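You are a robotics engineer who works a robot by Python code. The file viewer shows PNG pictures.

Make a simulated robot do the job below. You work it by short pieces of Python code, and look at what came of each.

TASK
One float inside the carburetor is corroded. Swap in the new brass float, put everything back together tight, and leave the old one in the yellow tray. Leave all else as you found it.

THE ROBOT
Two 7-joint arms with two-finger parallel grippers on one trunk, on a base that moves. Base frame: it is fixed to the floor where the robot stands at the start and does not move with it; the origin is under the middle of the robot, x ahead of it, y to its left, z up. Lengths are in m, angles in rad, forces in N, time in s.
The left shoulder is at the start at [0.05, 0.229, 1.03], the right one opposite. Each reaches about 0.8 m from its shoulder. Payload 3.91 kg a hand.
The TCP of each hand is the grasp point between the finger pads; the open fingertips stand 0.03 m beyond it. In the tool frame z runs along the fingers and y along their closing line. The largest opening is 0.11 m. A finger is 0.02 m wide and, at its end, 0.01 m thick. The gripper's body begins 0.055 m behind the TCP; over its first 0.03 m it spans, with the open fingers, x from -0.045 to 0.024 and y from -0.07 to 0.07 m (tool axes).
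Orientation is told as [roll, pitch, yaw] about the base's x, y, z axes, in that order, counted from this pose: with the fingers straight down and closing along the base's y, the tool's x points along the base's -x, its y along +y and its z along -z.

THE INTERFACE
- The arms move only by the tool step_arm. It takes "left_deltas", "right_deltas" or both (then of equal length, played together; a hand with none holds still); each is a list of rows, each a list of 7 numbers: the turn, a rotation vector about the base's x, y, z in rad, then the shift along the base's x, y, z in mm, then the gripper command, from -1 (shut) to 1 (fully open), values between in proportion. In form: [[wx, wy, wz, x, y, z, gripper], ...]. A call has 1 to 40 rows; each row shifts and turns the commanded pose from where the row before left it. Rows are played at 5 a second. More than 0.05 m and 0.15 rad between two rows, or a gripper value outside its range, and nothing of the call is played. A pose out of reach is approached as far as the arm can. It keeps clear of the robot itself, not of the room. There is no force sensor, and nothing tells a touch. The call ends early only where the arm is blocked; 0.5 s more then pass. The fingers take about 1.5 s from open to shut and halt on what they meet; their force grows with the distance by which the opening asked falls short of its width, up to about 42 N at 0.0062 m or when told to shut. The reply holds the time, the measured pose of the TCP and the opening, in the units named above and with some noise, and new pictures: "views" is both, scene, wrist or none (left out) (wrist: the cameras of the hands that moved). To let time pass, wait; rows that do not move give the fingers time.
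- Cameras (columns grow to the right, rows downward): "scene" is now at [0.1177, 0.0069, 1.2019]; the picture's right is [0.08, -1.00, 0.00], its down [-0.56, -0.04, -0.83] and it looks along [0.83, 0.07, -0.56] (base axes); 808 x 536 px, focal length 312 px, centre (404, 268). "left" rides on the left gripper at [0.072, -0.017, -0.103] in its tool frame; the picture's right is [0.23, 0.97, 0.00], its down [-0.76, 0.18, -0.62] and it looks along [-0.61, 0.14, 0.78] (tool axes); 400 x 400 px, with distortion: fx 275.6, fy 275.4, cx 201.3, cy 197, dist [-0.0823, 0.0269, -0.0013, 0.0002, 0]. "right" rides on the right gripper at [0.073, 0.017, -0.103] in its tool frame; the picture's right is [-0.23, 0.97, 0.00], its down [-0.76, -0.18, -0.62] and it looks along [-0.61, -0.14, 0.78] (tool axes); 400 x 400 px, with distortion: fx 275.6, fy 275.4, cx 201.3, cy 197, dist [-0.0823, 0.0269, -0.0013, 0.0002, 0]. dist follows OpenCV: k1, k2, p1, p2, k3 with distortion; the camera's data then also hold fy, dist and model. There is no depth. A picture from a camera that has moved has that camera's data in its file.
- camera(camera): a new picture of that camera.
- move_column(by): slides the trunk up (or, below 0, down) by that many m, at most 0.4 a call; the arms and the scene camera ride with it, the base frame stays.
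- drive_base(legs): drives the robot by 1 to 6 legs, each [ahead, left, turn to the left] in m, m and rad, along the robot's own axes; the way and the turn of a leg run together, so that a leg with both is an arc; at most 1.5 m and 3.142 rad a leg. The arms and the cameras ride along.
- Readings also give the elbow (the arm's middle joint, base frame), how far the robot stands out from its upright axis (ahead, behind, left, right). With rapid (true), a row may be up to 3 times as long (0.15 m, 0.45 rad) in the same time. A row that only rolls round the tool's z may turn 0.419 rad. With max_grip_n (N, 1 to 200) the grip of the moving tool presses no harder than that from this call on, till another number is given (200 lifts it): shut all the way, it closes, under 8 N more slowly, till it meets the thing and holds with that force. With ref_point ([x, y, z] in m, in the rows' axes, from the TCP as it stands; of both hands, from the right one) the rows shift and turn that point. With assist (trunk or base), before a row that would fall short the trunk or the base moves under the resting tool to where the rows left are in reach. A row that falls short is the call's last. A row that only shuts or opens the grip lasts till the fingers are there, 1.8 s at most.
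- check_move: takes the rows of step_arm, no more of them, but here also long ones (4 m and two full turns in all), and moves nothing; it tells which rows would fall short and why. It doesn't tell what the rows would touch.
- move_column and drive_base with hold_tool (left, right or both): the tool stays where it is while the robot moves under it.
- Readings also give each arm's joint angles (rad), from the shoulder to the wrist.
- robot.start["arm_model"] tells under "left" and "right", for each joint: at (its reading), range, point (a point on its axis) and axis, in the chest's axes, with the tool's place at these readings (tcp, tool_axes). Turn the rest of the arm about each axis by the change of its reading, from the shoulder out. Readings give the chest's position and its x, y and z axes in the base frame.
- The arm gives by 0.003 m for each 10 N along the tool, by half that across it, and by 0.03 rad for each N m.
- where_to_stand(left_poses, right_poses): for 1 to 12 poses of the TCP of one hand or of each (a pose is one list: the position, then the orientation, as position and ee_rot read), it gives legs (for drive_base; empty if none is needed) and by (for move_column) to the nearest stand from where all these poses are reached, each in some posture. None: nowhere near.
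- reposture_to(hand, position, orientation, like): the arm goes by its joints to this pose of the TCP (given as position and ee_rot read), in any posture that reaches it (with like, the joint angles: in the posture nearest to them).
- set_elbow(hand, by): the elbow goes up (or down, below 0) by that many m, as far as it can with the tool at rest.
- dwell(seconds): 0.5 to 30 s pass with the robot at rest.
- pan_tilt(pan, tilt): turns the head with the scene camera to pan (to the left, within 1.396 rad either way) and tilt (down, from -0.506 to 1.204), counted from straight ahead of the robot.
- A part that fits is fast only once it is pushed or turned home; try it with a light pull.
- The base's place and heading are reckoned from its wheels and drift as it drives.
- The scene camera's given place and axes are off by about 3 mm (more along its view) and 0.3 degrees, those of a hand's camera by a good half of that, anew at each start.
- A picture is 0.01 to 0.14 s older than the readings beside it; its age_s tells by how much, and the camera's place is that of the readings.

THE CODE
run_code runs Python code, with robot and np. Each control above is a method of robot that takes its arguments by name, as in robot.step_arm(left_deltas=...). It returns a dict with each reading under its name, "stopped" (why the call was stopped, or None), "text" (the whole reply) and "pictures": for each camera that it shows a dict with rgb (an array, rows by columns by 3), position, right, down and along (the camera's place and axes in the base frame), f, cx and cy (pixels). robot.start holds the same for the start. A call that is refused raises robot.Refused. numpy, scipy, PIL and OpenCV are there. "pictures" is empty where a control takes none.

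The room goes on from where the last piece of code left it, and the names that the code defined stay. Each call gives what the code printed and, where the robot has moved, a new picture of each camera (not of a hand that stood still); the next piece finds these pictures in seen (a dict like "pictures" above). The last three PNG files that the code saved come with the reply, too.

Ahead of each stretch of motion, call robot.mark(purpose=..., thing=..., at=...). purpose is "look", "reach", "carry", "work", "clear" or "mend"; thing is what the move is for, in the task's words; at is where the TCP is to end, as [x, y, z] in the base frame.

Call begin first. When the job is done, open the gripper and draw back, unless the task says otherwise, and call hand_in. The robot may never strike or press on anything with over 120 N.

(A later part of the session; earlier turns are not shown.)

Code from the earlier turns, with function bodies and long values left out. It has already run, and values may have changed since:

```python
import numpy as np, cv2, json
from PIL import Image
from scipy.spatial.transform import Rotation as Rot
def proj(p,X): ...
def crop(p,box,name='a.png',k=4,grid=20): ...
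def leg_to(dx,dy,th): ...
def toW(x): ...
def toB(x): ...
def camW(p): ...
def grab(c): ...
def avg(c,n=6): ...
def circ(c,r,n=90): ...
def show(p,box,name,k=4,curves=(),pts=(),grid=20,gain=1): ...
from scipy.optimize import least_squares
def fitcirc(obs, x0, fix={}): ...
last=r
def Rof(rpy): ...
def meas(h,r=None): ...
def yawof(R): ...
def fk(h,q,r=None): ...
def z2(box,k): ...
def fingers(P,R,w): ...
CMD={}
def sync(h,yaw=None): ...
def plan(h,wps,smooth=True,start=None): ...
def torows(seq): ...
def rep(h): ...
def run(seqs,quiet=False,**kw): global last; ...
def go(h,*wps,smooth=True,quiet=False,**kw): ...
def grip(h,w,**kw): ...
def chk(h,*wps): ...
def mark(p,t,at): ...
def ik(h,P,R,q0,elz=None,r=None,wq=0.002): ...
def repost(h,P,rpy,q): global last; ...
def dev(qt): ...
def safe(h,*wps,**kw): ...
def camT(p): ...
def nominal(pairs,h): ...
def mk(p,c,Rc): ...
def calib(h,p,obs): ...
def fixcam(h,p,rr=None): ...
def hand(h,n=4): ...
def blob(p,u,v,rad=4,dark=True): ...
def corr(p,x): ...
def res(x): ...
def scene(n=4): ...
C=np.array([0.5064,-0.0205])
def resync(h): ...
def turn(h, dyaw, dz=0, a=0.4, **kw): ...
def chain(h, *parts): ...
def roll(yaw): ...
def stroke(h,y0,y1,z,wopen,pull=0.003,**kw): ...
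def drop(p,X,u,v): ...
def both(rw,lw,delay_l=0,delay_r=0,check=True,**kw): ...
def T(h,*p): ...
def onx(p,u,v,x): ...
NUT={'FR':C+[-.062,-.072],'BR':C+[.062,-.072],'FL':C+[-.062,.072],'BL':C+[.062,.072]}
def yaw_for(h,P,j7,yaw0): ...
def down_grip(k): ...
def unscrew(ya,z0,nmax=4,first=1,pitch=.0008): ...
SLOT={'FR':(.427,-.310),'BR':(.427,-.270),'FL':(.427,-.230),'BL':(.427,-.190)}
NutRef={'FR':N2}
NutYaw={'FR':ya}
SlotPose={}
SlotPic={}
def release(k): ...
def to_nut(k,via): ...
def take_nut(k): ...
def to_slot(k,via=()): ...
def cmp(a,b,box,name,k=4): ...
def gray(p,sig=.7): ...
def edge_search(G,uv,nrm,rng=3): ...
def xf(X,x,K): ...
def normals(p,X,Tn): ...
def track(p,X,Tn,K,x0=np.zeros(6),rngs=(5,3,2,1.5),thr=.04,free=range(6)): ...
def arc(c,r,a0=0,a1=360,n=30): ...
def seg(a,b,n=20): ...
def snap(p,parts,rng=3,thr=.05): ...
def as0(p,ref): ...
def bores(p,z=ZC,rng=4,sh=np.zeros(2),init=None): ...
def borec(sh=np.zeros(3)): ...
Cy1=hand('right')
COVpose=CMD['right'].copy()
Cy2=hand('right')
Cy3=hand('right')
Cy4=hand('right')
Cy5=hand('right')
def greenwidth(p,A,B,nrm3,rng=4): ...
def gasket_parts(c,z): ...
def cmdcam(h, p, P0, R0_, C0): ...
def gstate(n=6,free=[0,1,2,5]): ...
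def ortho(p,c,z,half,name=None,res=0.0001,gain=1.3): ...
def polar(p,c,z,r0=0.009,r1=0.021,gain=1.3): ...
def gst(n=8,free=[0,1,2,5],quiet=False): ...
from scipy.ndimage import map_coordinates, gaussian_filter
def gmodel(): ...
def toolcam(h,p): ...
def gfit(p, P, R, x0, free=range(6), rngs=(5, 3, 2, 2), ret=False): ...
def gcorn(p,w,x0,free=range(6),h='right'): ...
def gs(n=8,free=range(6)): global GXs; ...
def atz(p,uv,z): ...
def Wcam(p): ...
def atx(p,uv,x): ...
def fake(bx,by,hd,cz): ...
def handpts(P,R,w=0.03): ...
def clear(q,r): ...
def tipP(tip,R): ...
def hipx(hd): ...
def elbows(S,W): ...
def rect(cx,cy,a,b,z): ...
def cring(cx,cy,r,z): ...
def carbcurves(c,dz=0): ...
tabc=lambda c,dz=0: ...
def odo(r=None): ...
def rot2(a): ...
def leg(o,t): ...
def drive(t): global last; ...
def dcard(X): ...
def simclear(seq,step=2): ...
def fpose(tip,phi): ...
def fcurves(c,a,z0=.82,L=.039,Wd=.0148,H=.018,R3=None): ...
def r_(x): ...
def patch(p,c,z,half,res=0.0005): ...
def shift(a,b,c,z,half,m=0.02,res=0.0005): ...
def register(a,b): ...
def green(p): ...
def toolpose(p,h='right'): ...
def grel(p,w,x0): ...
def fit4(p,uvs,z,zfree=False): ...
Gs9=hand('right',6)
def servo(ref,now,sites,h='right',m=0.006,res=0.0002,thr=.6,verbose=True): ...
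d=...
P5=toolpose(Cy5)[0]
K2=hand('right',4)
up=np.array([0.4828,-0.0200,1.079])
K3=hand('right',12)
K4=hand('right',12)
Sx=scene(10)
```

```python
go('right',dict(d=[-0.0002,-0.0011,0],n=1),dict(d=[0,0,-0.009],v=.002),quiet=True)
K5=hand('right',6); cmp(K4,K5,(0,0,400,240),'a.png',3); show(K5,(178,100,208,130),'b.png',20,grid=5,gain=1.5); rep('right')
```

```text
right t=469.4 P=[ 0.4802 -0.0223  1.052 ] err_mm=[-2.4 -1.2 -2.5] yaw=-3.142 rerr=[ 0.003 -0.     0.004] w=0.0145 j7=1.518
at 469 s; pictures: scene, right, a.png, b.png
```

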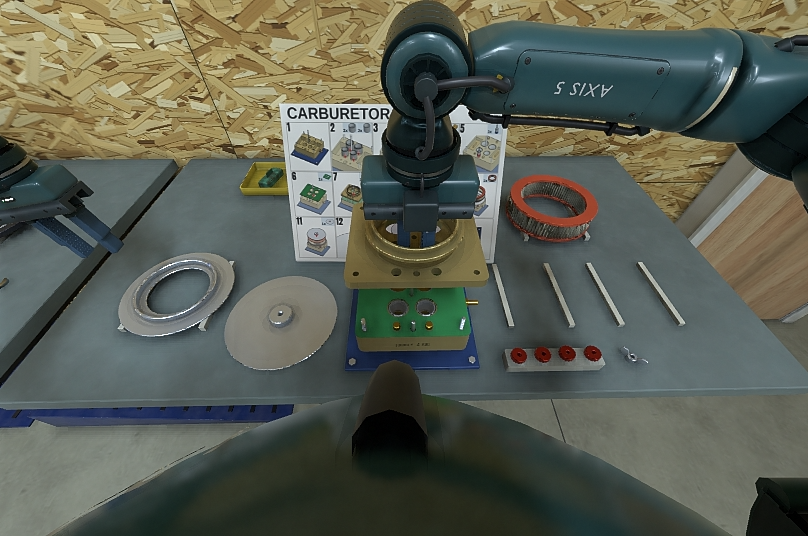

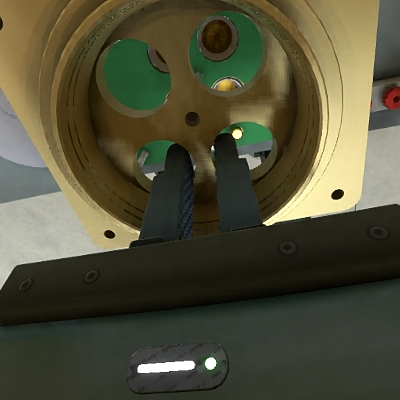

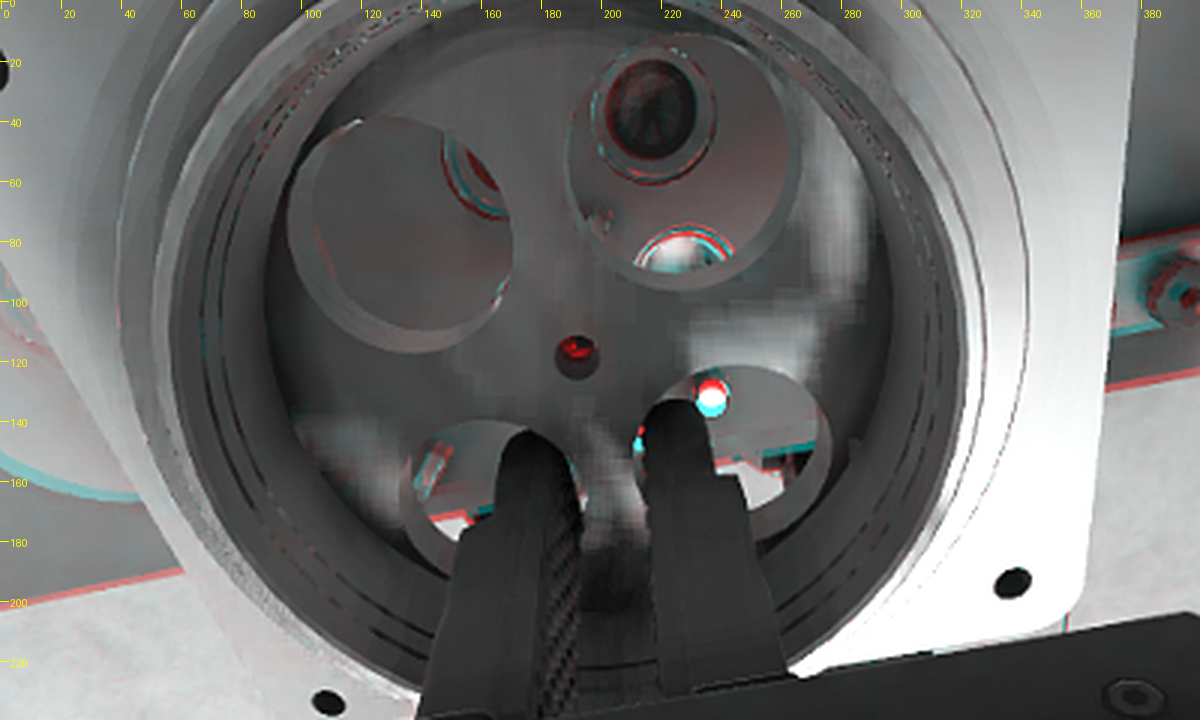

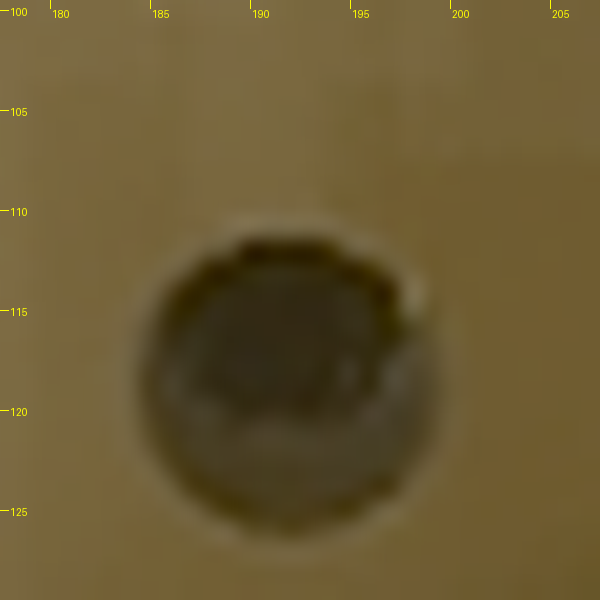

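```python
mark('carry','cover',[0.4805,-0.0205,0.940])
go('right',dict(d=[0,0.0004,-0.02],v=.006),dict(z=0.9725,v=.01))
K6=hand('right',10)
Sx=scene(12); ortho(Sx,C,.9505,.095,'a.png',res=0.0002); show(Sx,(340,215,490,365),'b.png',7,gain=1.3)
cmp(Cy3,K6,(0,0,400,240),'c.png',3)
```

```text
right t=472.3 P=[ 0.4813 -0.0209  0.9725] err_mm=[-1.3 -0.2  0. ] yaw=-3.142 rerr=[ 0.003 -0.001  0.004] w=0.0145 j7=1.543
at 472 s; pictures: scene, right, a.png, b.png, c.png
```

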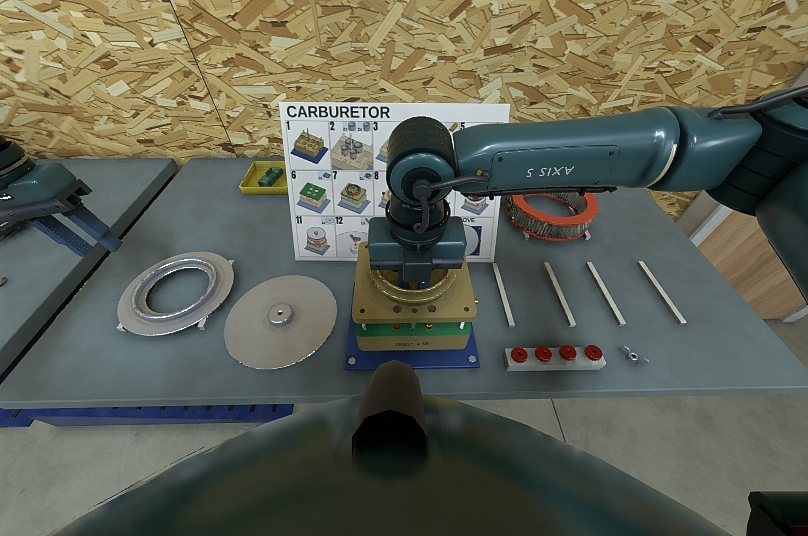

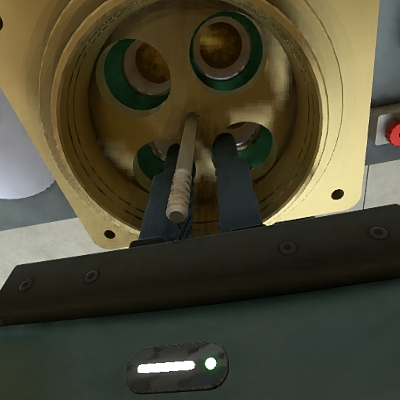

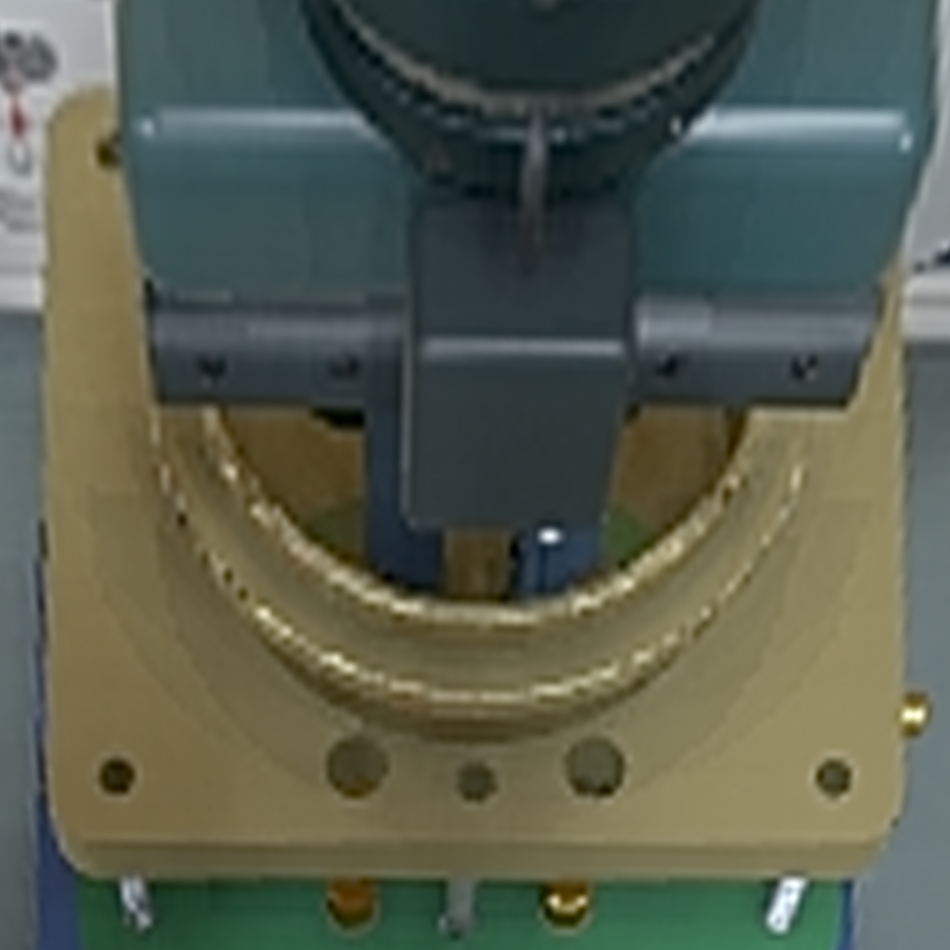

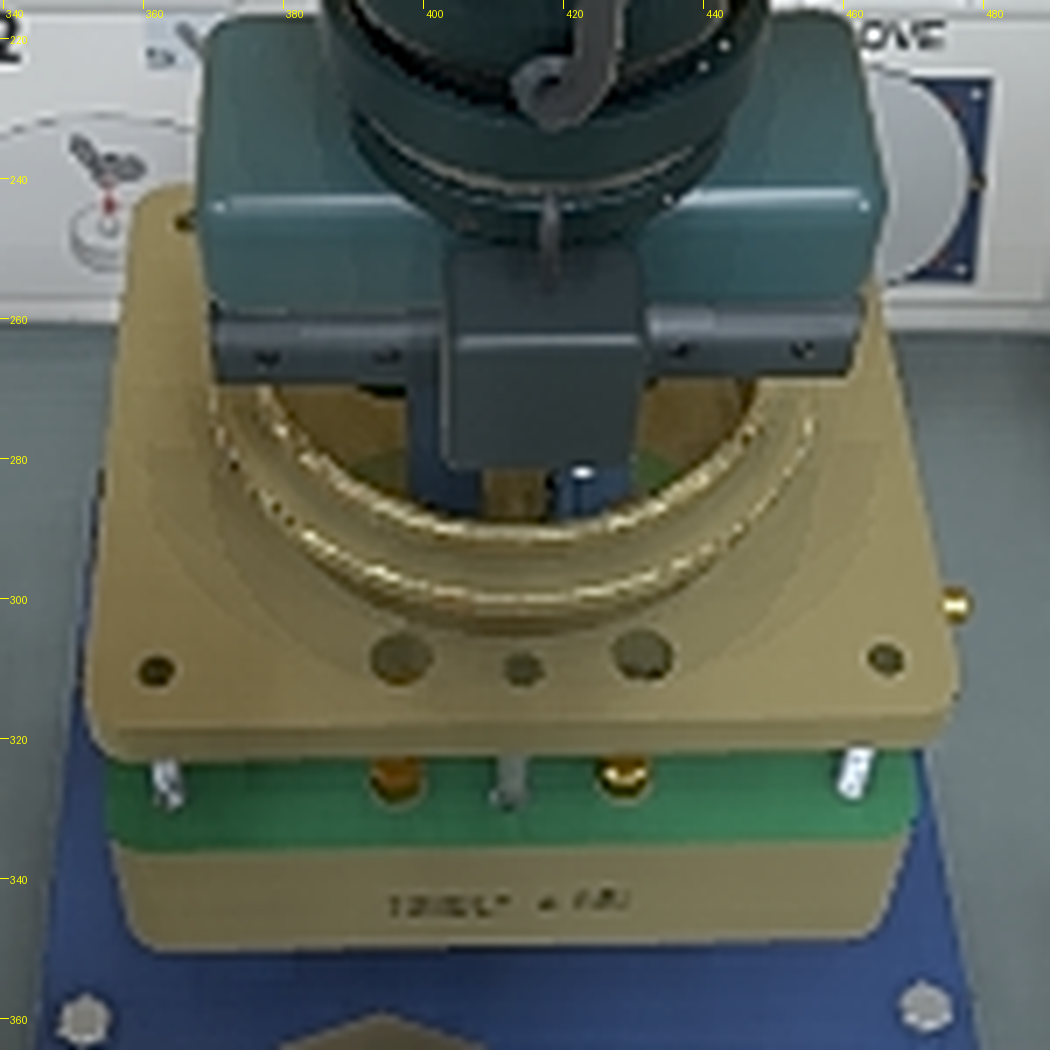

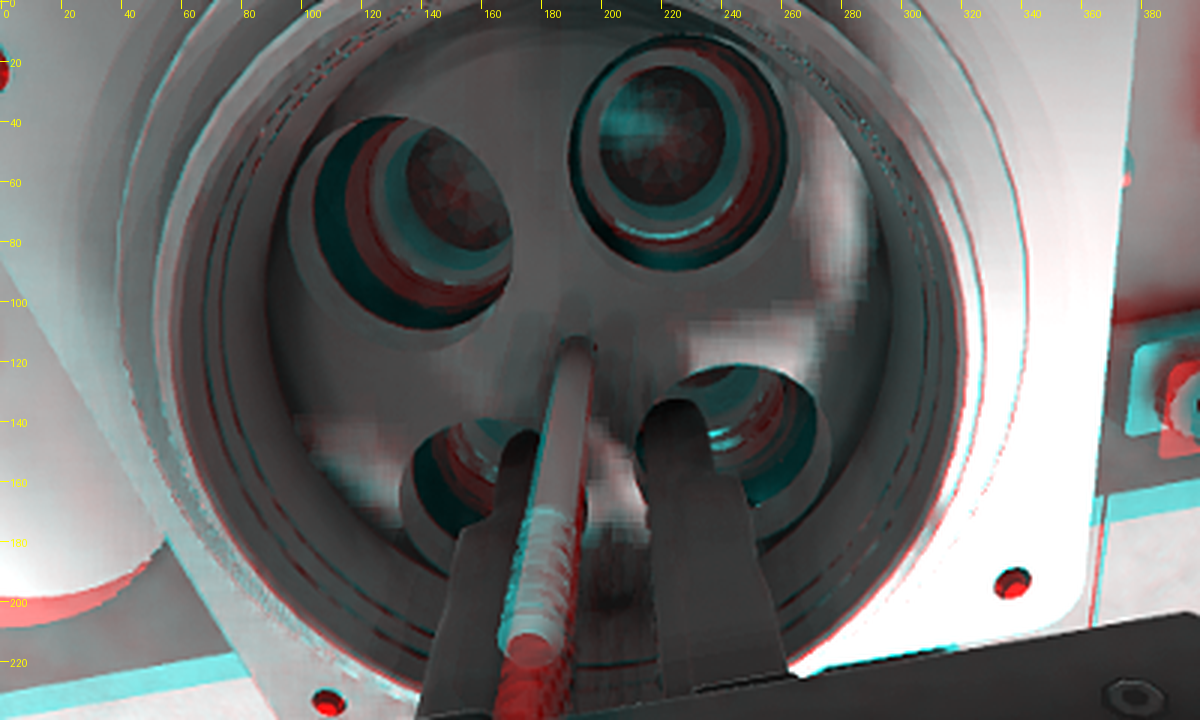

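```python
go('right',dict(d=[0,0.0007,-0.003],yaw=CMD['right'][5]-0.002,v=.003),dict(d=[0,0,-0.008],v=.002),quiet=True)
K7=hand('right',4); rep('right')
cmp(K6,K7,(0,0,400,240),'c.png',3)
Sx=scene(8); show(Sx,(340,215,490,365),'b.png',7,gain=1.3)
```

```text
right t=474.0 P=[ 0.4805 -0.019   0.9603] err_mm=[-2.1  1.  -1.2] yaw=-3.144 rerr=[ 0.002  0.001 -0.001] w=0.0145 j7=1.557
at 474 s; pictures: scene, right, c.png, b.png
```

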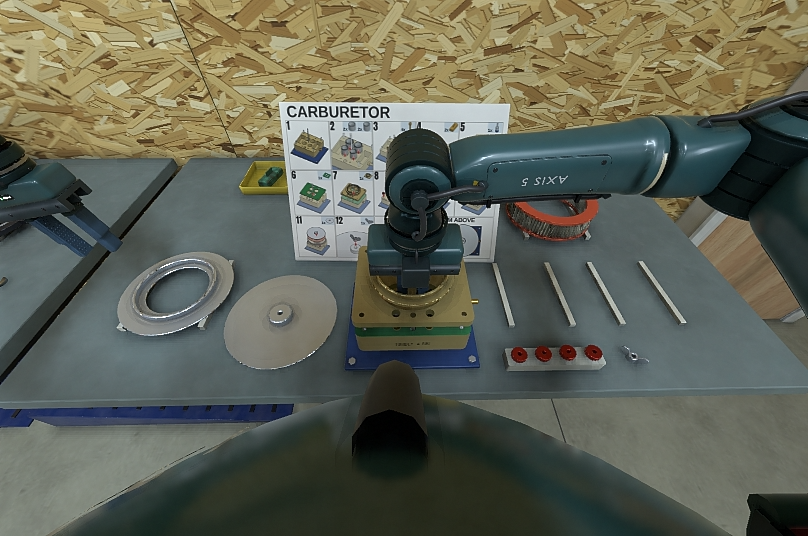

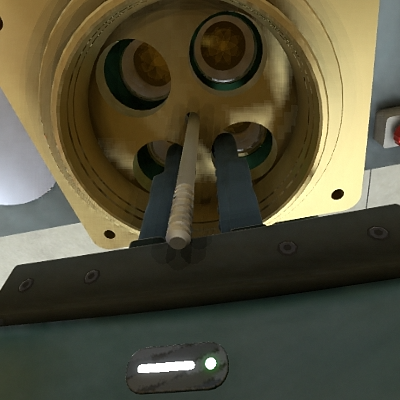

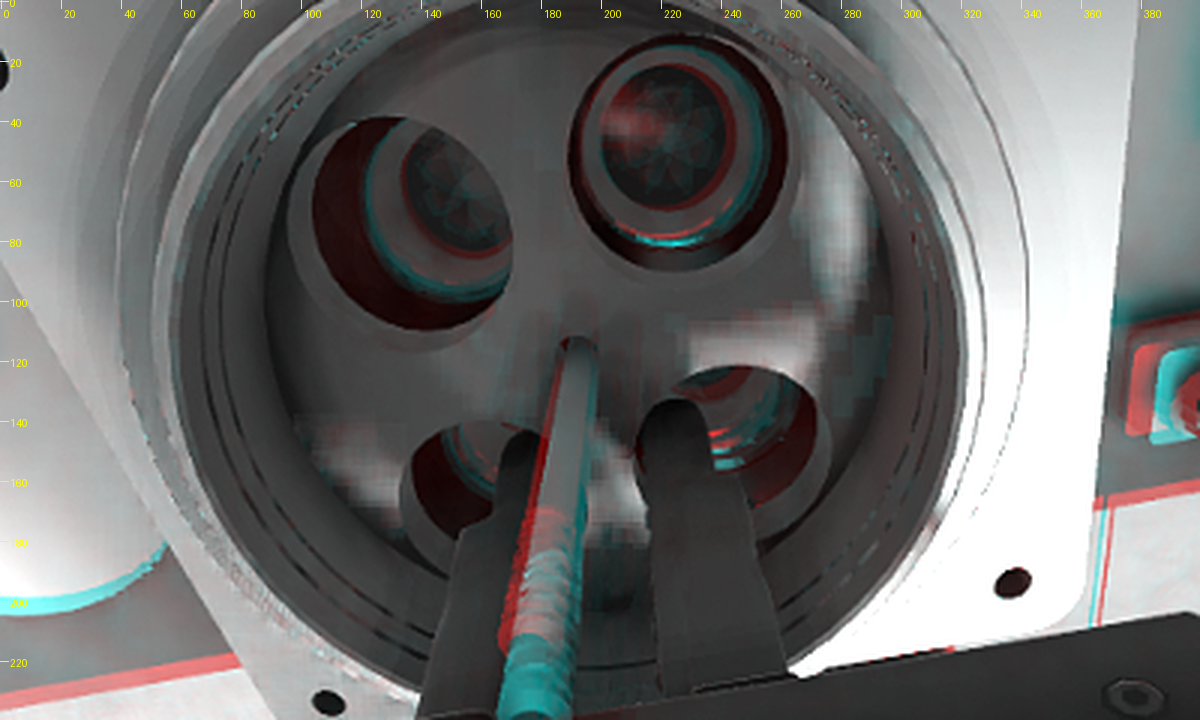

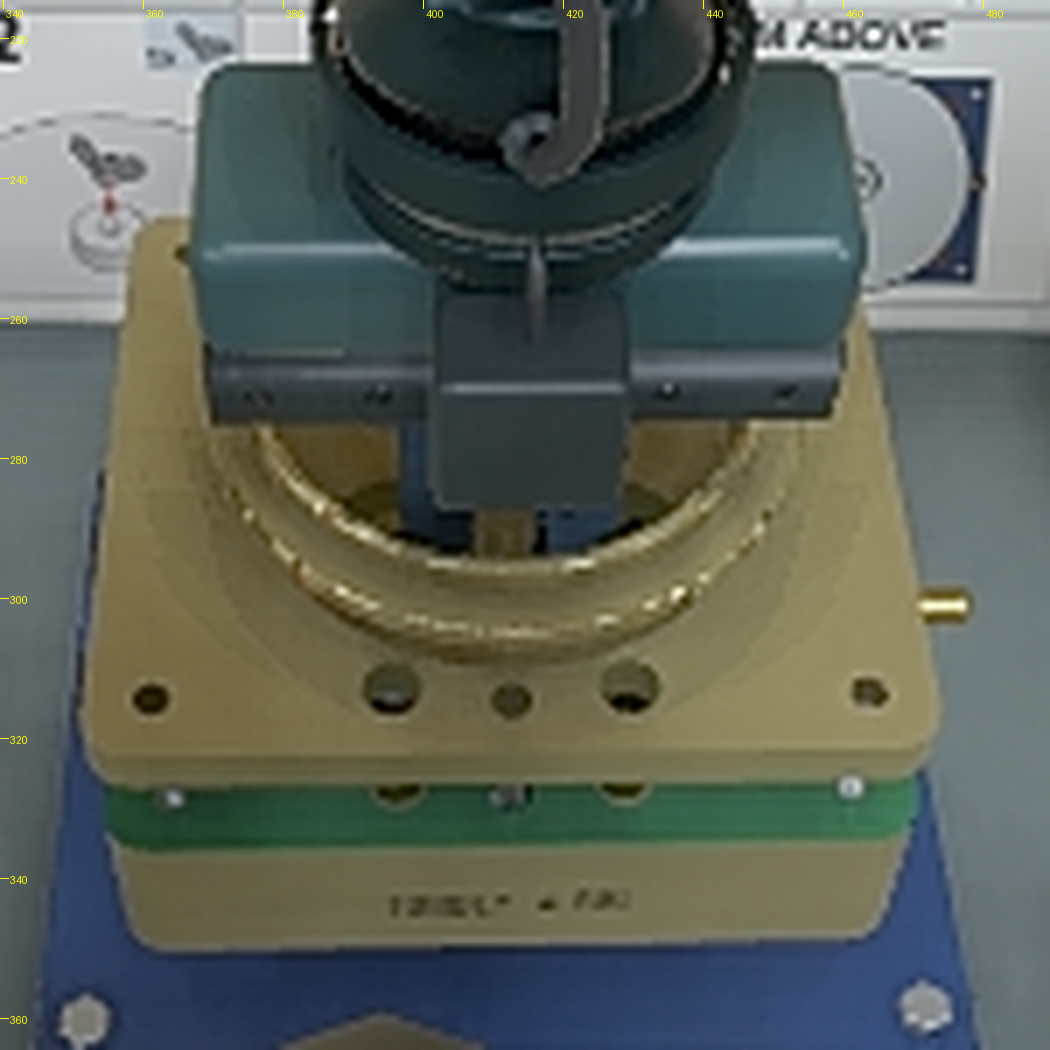

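```python
go('right',dict(d=[0.0003,-0.0006,-0.012],v=.005),dict(z=0.9402,v=.003))
K8=hand('right',6); cmp(Cy2,K8,(0,0,400,380),'a.png',2)
mark('clear','cover',[0.475,-0.03,1.0])
grip('right',0.032)
K9=hand('right',6); cmp(Cy1,K9,(0,0,400,380),'b.png',2)
Sx=scene(8); show(Sx,(340,215,490,365),'c.png',7,gain=1.3)
print(SLOT,SlotPose,NutYaw,NUT)
```

```text
right t=476.0 P=[ 0.4815 -0.0206  0.9394] err_mm=[-1.4 -0.  -0.8] yaw=-3.144 rerr=[ 0.002  0.001 -0.001] w=0.0145 j7=1.559 
right t=476.8 P=[ 0.4816 -0.0206  0.9395] err_mm=[-1.3  0.  -0.7] yaw=-3.144 rerr=[ 0.002  0.001 -0.001] w=0.032 j7=1.557 
{'FR': (0.427, -0.31), 'BR': (0.427, -0.27), 'FL': (0.427, -0.23), 'BL': (0.427, -0.19)} {'FR': array([ 0.4279, -0.3093,  0.8723,  0.    ,  0.    , -1.5708,  0.033 ]), 'BR': array([ 0.4279, -0.2693,  0.8727,  0.    ,  0.    , -1.5708,  0.033 ]), 'FL': array([ 0.4279, -0.2293,  0.8733,  0.    ,  0.    , -1.5708,  0.033 ]), 'BL': array([ 0.4279, -0.1893,  0.8735,  0.    ,  0.    , -1.5708,  0.033 ])} {'FR': np.float64(-4.307476038620209), 'BR': np.float64(-4.682425474550442), 'FL': np.float64(-4.167633832096895), 'BL': np.float64(-4.592513527270592)} {'FR': array([ 0.4444, -0.0925]), 'BR': array([ 0.5684, -0.0925]), 'FL': array([0.4444, 0.0515]), 'BL': array([0.5684, 0.0515])}
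at 477 s; pictures: scene, right, a.png, b.png, c.png
```

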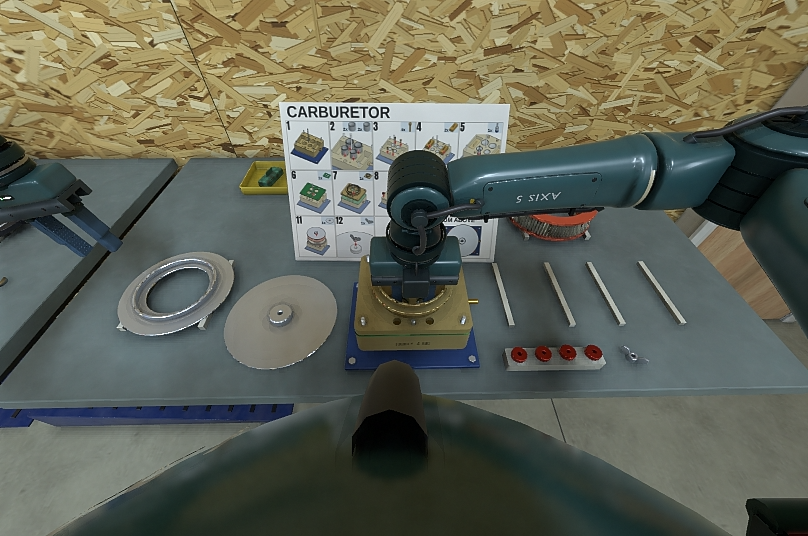

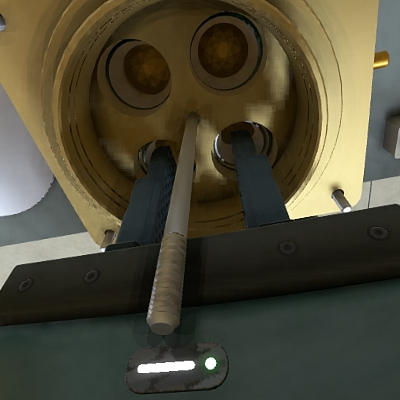

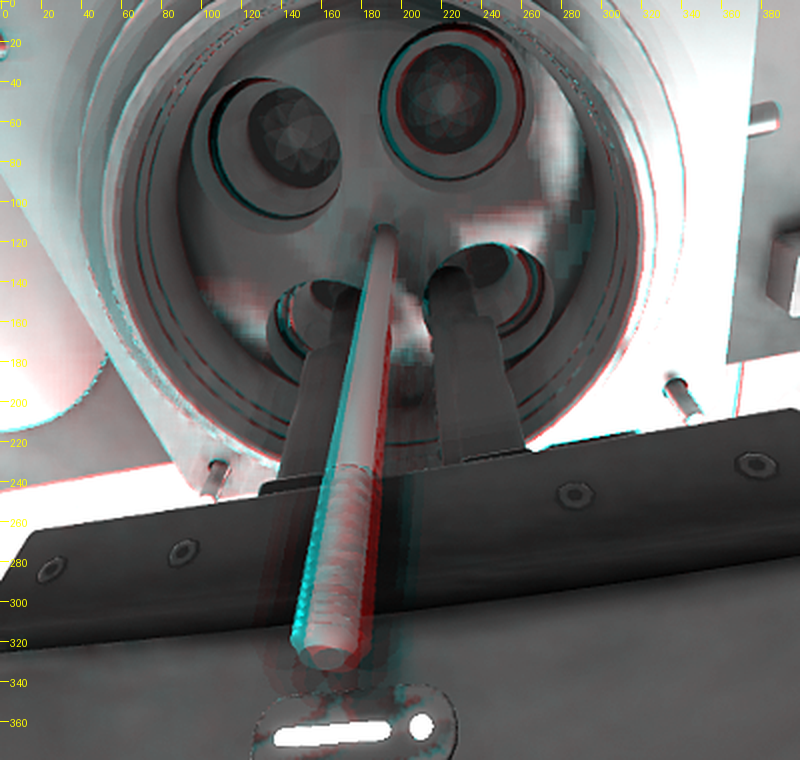

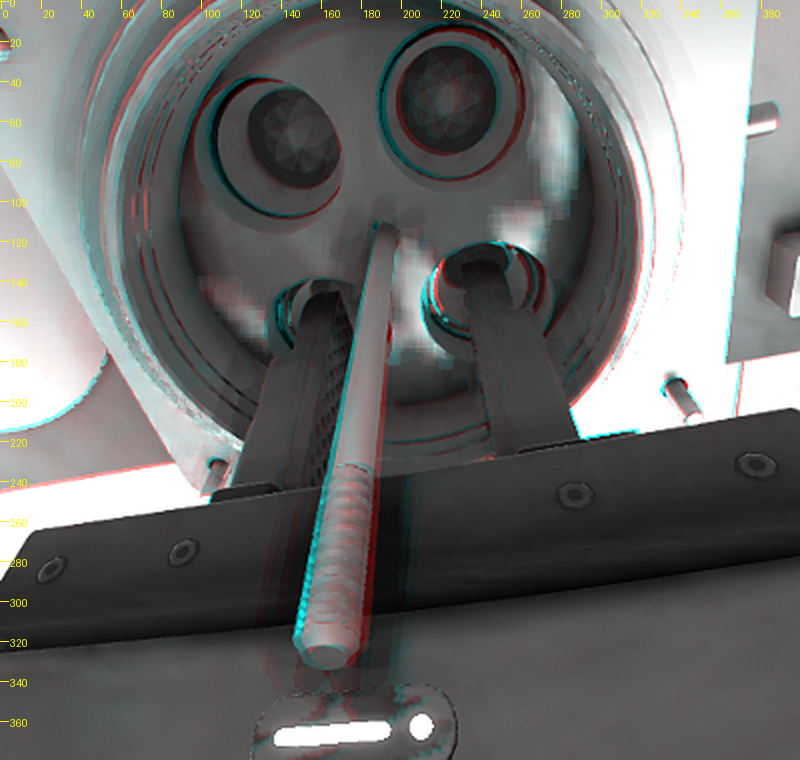

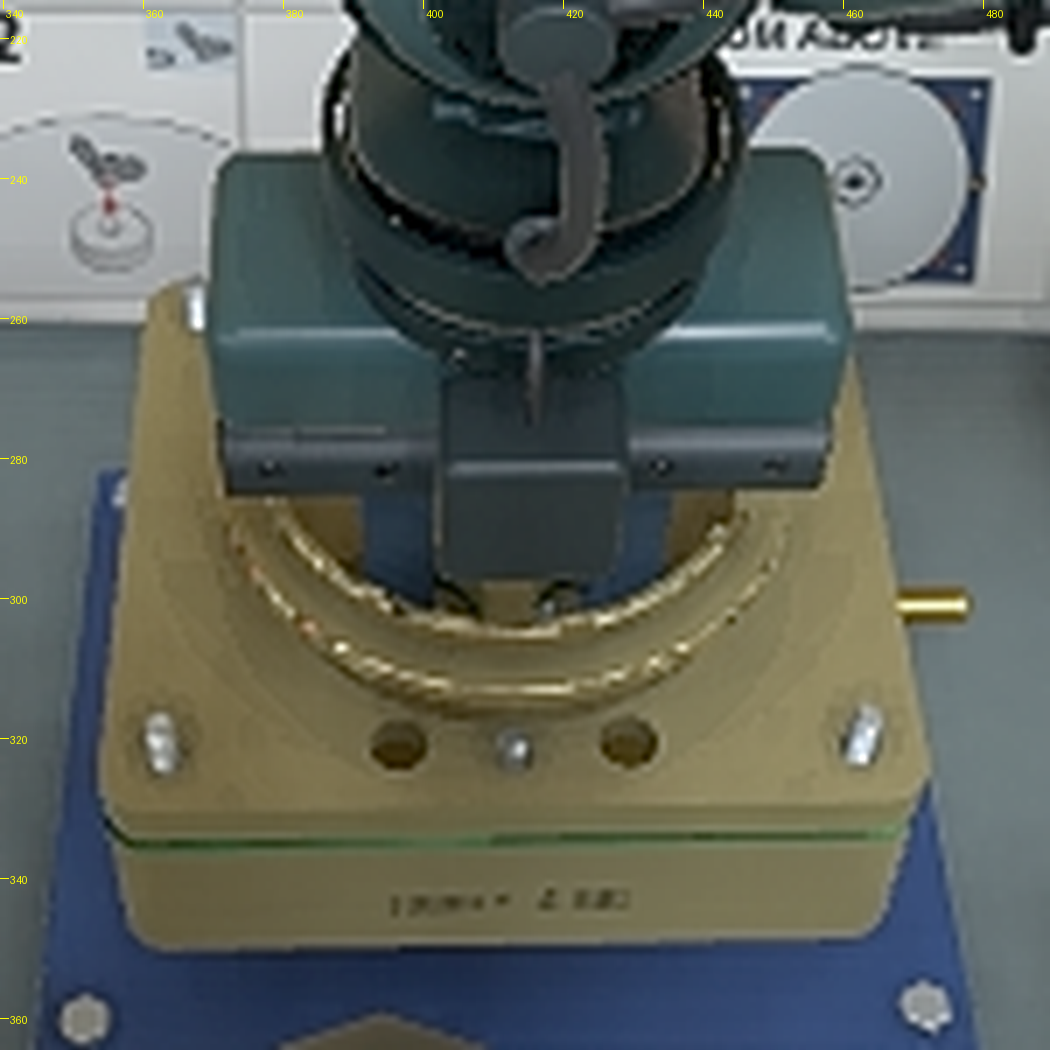

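```python
mark('clear','cover',[0.47,-0.04,1.0])
go('right',dict(d=[-0.001,0,0.025],v=.012),dict(p=[0.474,-0.035,1.0],v=.022),quiet=True)
k='BL'
mark('reach','thumb nut',SlotPose[k][:3])
safe('right',dict(p=[0.44,-0.16,0.98],yaw=-2.1,pitch=0,w=0.033,v=.035),dict(p=SlotPose[k][:3]+[0,0,.022],yaw=-np.pi/2,v=.025))
N5=hand('right',8)
print(type(NutRef),list(NutRef) if isinstance(NutRef,dict) else '')
im=[np.array(Image.fromarray(p['rgb'][100:220,140:270]).resize((520,480),Image.LANCZOS)) for p in (SlotPic[k],N5,NutRef['BL'] if 'BL' in NutRef else NutRef)]
Image.fromarray(np.hstack(im)).save('a.png')
sc_=np.array(SLOT[k]); ortho(SlotPic[k],sc_,.85,.03,'b.png',res=.0001); ortho(N5,sc_,.85,.03,'c.png',res=.0001)
```

```text
right t=481.9 P=[ 0.4254 -0.1903  0.8949] err_mm=[-2.5 -1.  -0.6] yaw=-1.571 rerr=[ 0.004  0.002 -0.003] w=0.032 j7=-0.255 
<class 'dict'> ['FR', 'BR', 'FL', 'BL']
at 482 s; pictures: scene, right, a.png, b.png, c.png
```

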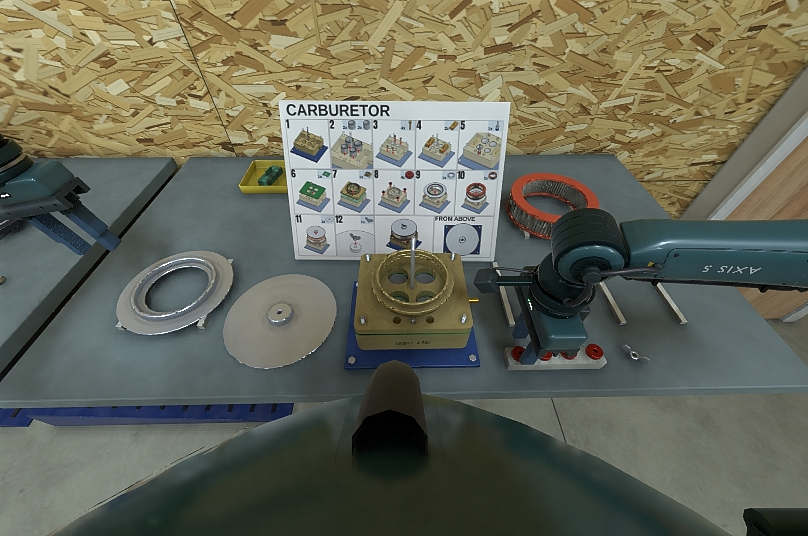

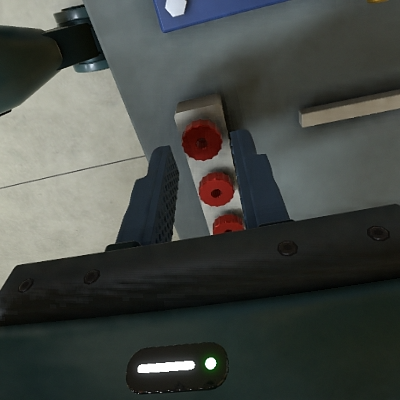

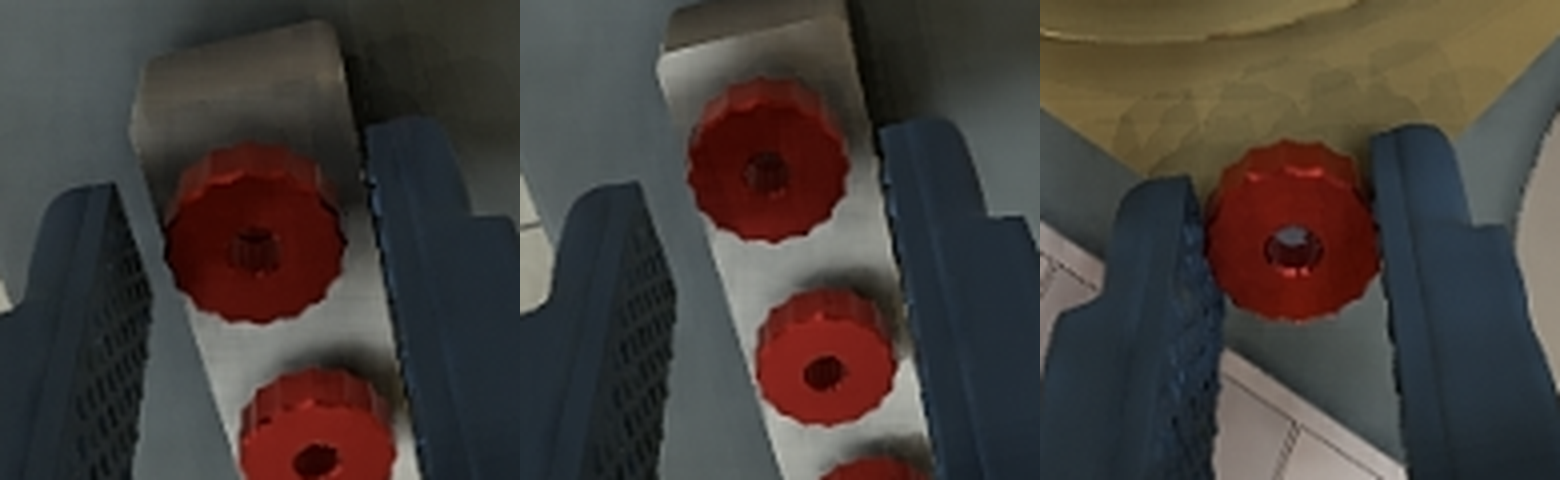

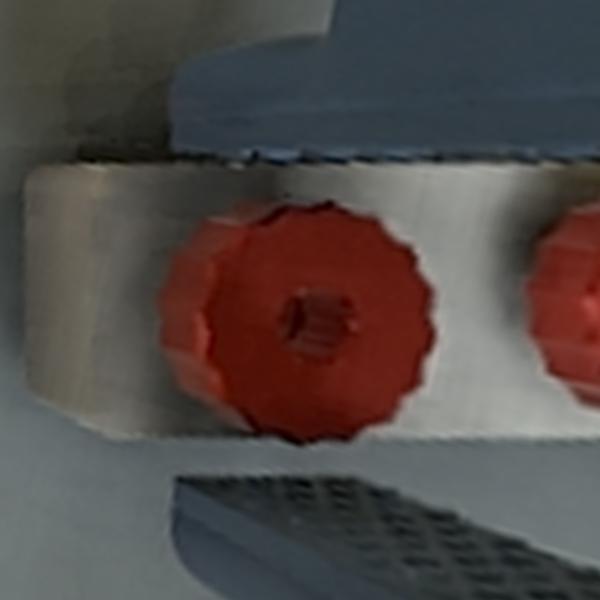

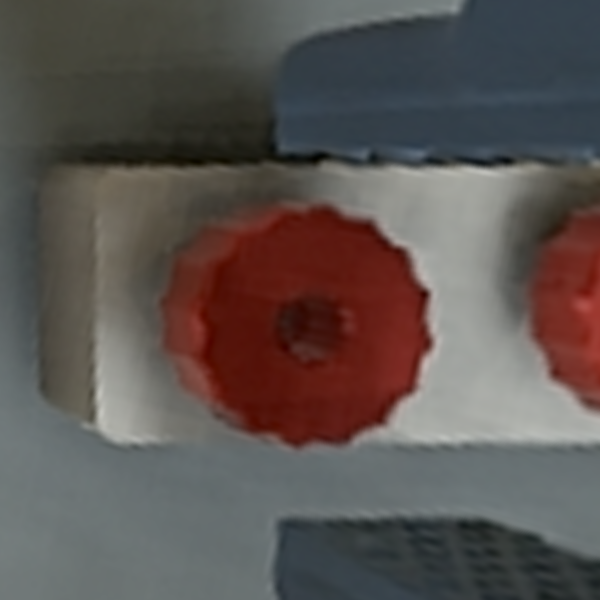

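```python
def redness(p):
    a=p['rgb'].astype(float); return (a[...,0]-np.maximum(a[...,1],a[...,2]))/(a[...,0]+np.maximum(a[...,1],a[...,2])+12)
def nutfit(p,c0,z0,free_z=True,h='right',r=.0119,span=80,draw=None):
    # top rim on the side away from the camera, plus both flanks
    g=redness(p); x=np.r_[c0,z0].astype(float)
    for rng in(7,4,3):
        a0=np.arctan2(x[1]-p['position'][1],x[0]-p['position'][0]); t=a0+np.radians(np.arange(-span,span+1,2.5))
        U=np.c_[np.cos(t),np.sin(t),0*t]; f=lambda x:x+r*U
        a=proj(p,f(x)); n=proj(p,f(x)+1e-4*U)-a; n/=np.linalg.norm(n,axis=1)[:,None]
        s=np.arange(-rng-2,rng+2.01,.1); q=a[:,None]+s[None,:,None]*n[:,None]
        v=map_coordinates(g,[q[...,1],q[...,0]],order=1); vi=v[:,:10].mean(1); vo=v[:,-10:].mean(1); ok=(vi>.3)&(vo<.5*vi)
        off=s[np.argmax(v<((vi+vo)/2)[:,None],1)]; tg=a+off[:,None]*n
        o=least_squares(lambda y:((proj(p,f(np.r_[y,x[2]] if not free_z else y))-tg)*n).sum(1)[ok],x if free_z else x[:2],loss='soft_l1',f_scale=.5,x_scale=.001)
        x=o.x if free_z else np.r_[o.x,x[2]]
    P,R=toolpose(p,h); return x,R.T@(x-P),ok.sum()
for kk in ('FR','BR','FL','BL'):
    P,R=toolpose(NutRef[kk]); a=nutfit(NutRef[kk],P[:2],P[2]-.0225,False); b=nutfit(NutRef[kk],P[:2],P[2]-.0225,True)
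    P2,R2_=toolpose(SlotPic[kk]); c=nutfit(SlotPic[kk],P2[:2],P2[2]-.0225,False); d=nutfit(SlotPic[kk],P2[:2],P2[2]-.0225,True)
    print(kk,np.round(P,4),'ref',np.round(a[1]*1000,2),np.round(b[1]*1000,2),a[2],'slot',np.round(c[1]*1000,2),np.round(d[1]*1000,2),np.round(d[0],4),c[2])
a=nutfit(N5,SLOT['BL'],.85,False); b=nutfit(N5,SLOT['BL'],.85,True); print(a,b)
```

```text
FR [ 0.4455 -0.0925  0.9599] ref [-0.34 -0.06 22.5 ] [-1.79 -0.37 24.55] 65 slot [-0.87 -0.3  22.5 ] [ 0.09 -0.09 21.15] [ 0.4262 -0.31    0.8501] 65
BR [ 0.5686 -0.0919  0.9591] ref [ 0.35  0.05 22.5 ] [ 0.09 -0.   22.87] 65 slot [-0.89  0.48 22.5 ] [ 0.74  0.8  20.19] [ 0.4279 -0.2688  0.8508] 65
FL [0.444  0.0525 0.9582] ref [-0.04 -0.1  22.5 ] [-0.2  -0.15 22.72] 65 slot [-0.9  -0.23 22.5 ] [ 0.28  0.03 20.84] [ 0.4258 -0.2288  0.8503] 65
BL [0.5672 0.0504 0.9576] ref [-0.59 -0.14 22.5 ] [-0.29 -0.07 22.07] 65 slot [-0.88  0.03 22.5 ] [-1.85 -0.18 23.85] [ 0.4245 -0.1922  0.8489] 65
(array([ 0.4243, -0.1909,  0.85  ]), array([-0.0008, -0.0009,  0.0449]), np.int64(65)) (array([ 0.4241, -0.1921,  0.8481]), array([-0.0019, -0.0012,  0.0468]), np.int64(65))
at 482 s; pictures: none, as the robot has not moved
```

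```python
NT=np.array([-0.0002,0,0.0222])
def pick_nut(k,p):
    x,t,n=nutfit(p,SLOT[k],.85,False); P,R=toolpose(p); d=R@(t-NT); print('move',np.round(d*1000,1),n)
    assert np.abs(d[:2]).max()<.004 and n>40
    run({'right':chain('right',[dict(d=[d[0],d[1],d[2]*.5],v=.012),dict(d=[0,0,d[2]*.5],v=.008)],('g',0.))},max_grip_n=200)
    q=hand('right',6); P,R=toolpose(q); a=nutfit(q,P[:2],P[2]-.0222,False); b=nutfit(q,P[:2],P[2]-.0222,True); print('held',np.round(a[1]*1000,2),np.round(b[1]*1000,2)); return q
def to_stud(k,via,z=0.972):
    y=NutYaw[k]+5.5; P=T('right',*NUT[k],z); mark('carry','thumb nut',[*NUT[k],.955])
    y0=CMD['right'][5]; pts=[CMD['right'][:3]+[0,0,.025]]+[np.array(v) for v in via]+[P+[0,0,.012]]
    L_=np.cumsum([0]+[np.linalg.norm(a-b) for a,b in zip(pts[:-1],pts[1:])])
    safe('right',dict(p=pts[0],v=.014),*[dict(p=q,yaw=y0+(y-y0)*l/L_[-1],a=.148) for q,l in zip(pts[1:],L_[1:])],dict(p=P,v=.008))
    return hand('right',10)
print({k:round(NutYaw[k]+5.5,2) for k in NutYaw})
N6=pick_nut('BL',N5)
assert 0.022<last['right_width']<0.026
```

```text
{'FR': np.float64(1.19), 'BR': np.float64(0.82), 'FL': np.float64(1.33), 'BL': np.float64(0.91)}
move [ -1.   -0.5 -22.7] 65
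right t=483.7 P=[ 0.4252 -0.1906  0.8732] err_mm=[-1.7 -0.8  0.4] yaw=-1.571 rerr=[ 0.004  0.002 -0.006] w=0.0236 j7=-0.251 
held [ 0.22 -0.15 22.2 ] [ 0.8  -0.02 21.37]
at 484 s; pictures: scene, right
```

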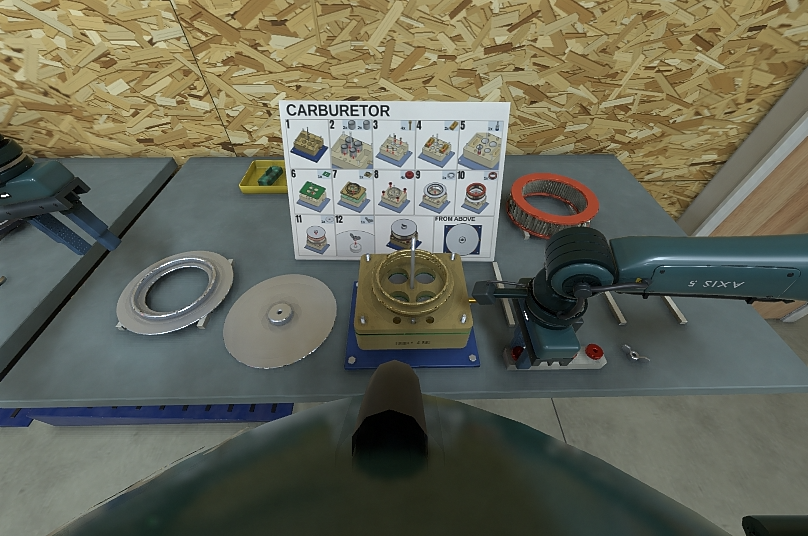

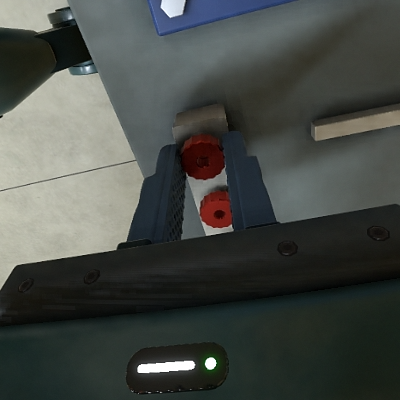

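```python
def to_stud(k,via,z=0.995):
    y=NutYaw[k]+5.5; P=T('right',*NUT[k],z); mark('carry','thumb nut',[*NUT[k],.955])
    y0=CMD['right'][5]; pts=[CMD['right'][:3]+[0,0,.025]]+[np.array(v) for v in via]+[P+[0,0,.008]]
    L_=np.cumsum([0]+[np.linalg.norm(a-b) for a,b in zip(pts[:-1],pts[1:])])
    safe('right',dict(p=pts[0],v=.014),*[dict(p=q,yaw=y0+(y-y0)*l/L_[-1],a=.148) for q,l in zip(pts[1:],L_[1:])],dict(p=P,v=.008))
    q=hand('right',12)
    show(q,(175,85,235,145),'a.png',15,grid=5,gain=1.3,curves=[cring(*NUT[k],.0025,.931),[[*NUT[k],.918],[*NUT[k],.931]]])
    return q
N7=to_stud('BL',[(0.48,-0.175,0.975),(0.585,-0.06,1.005)])
print(last['right_joint angles'])
```

```text
right t=488.9 P=[0.5676 0.0522 0.9946] err_mm=[-2.6 -0.1 -0.4] yaw=0.907 rerr=[-0.001 -0.008 -0.003] w=0.0236 j7=-2.806 
[1.628, 0.044, -1.588, 1.302, -1.518, 1.571, -2.806]
at 489 s; pictures: scene, right, a.png
```

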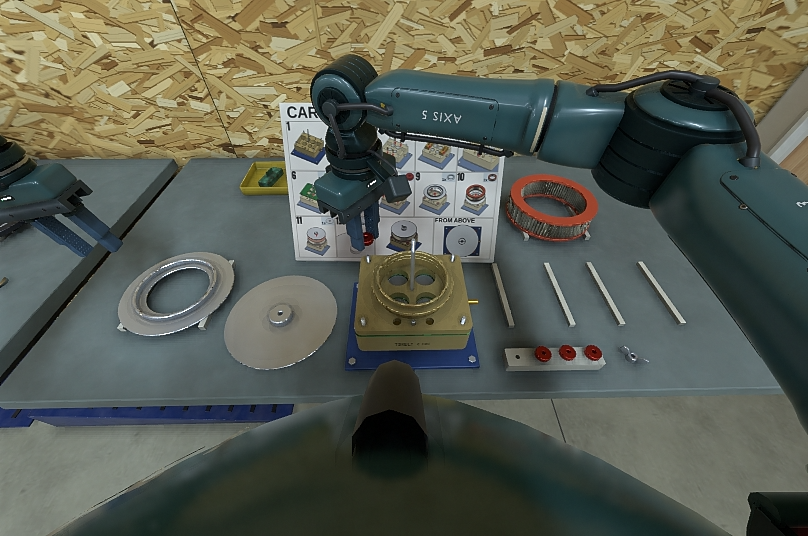

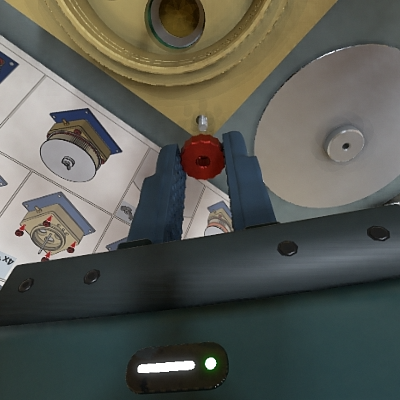

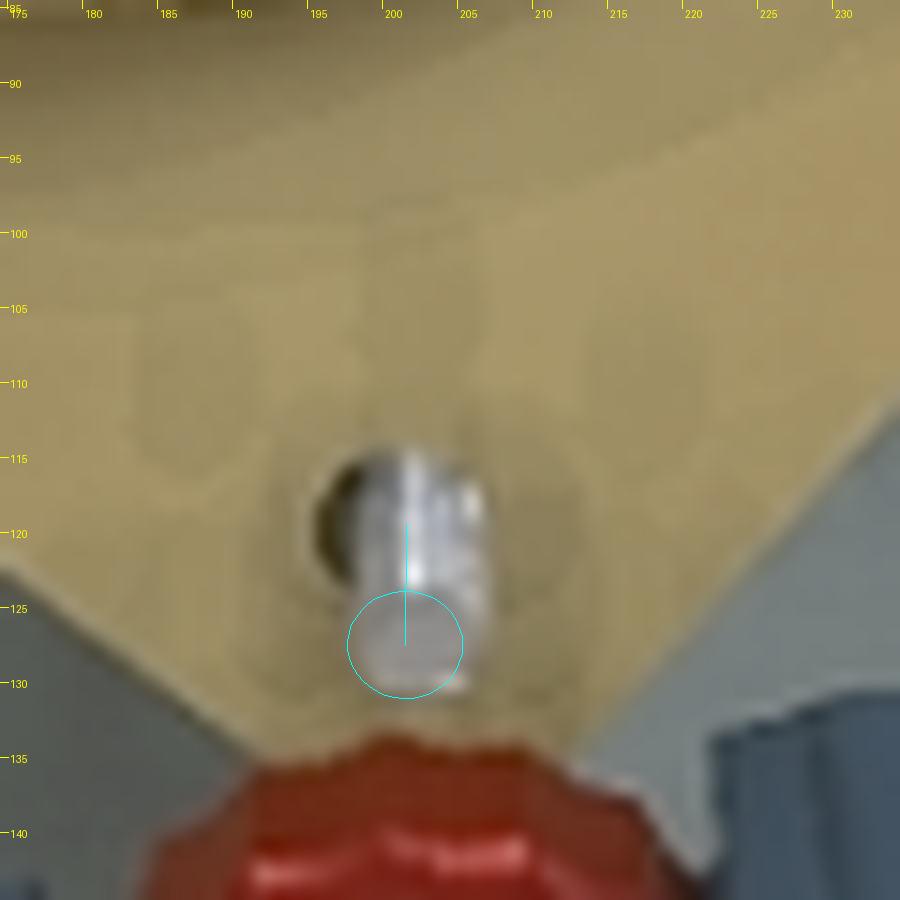

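```python
show(Gs9,(320,175,365,220),'a.png',16,grid=5,gain=1.2,curves=[[[*NUT['BL'],.904],[*NUT['BL'],.931]],cring(*NUT['BL'],.002,.931),cring(*NUT['BL'],.003,.904)])
show(Gs9,(90,215,135,260),'b.png',16,grid=5,gain=1.2,curves=[[[*NUT['BR'],.904],[*NUT['BR'],.931]],cring(*NUT['BR'],.002,.931),cring(*NUT['BR'],.003,.904)])
```

```text
at 489 s; pictures: a.png, b.png
```

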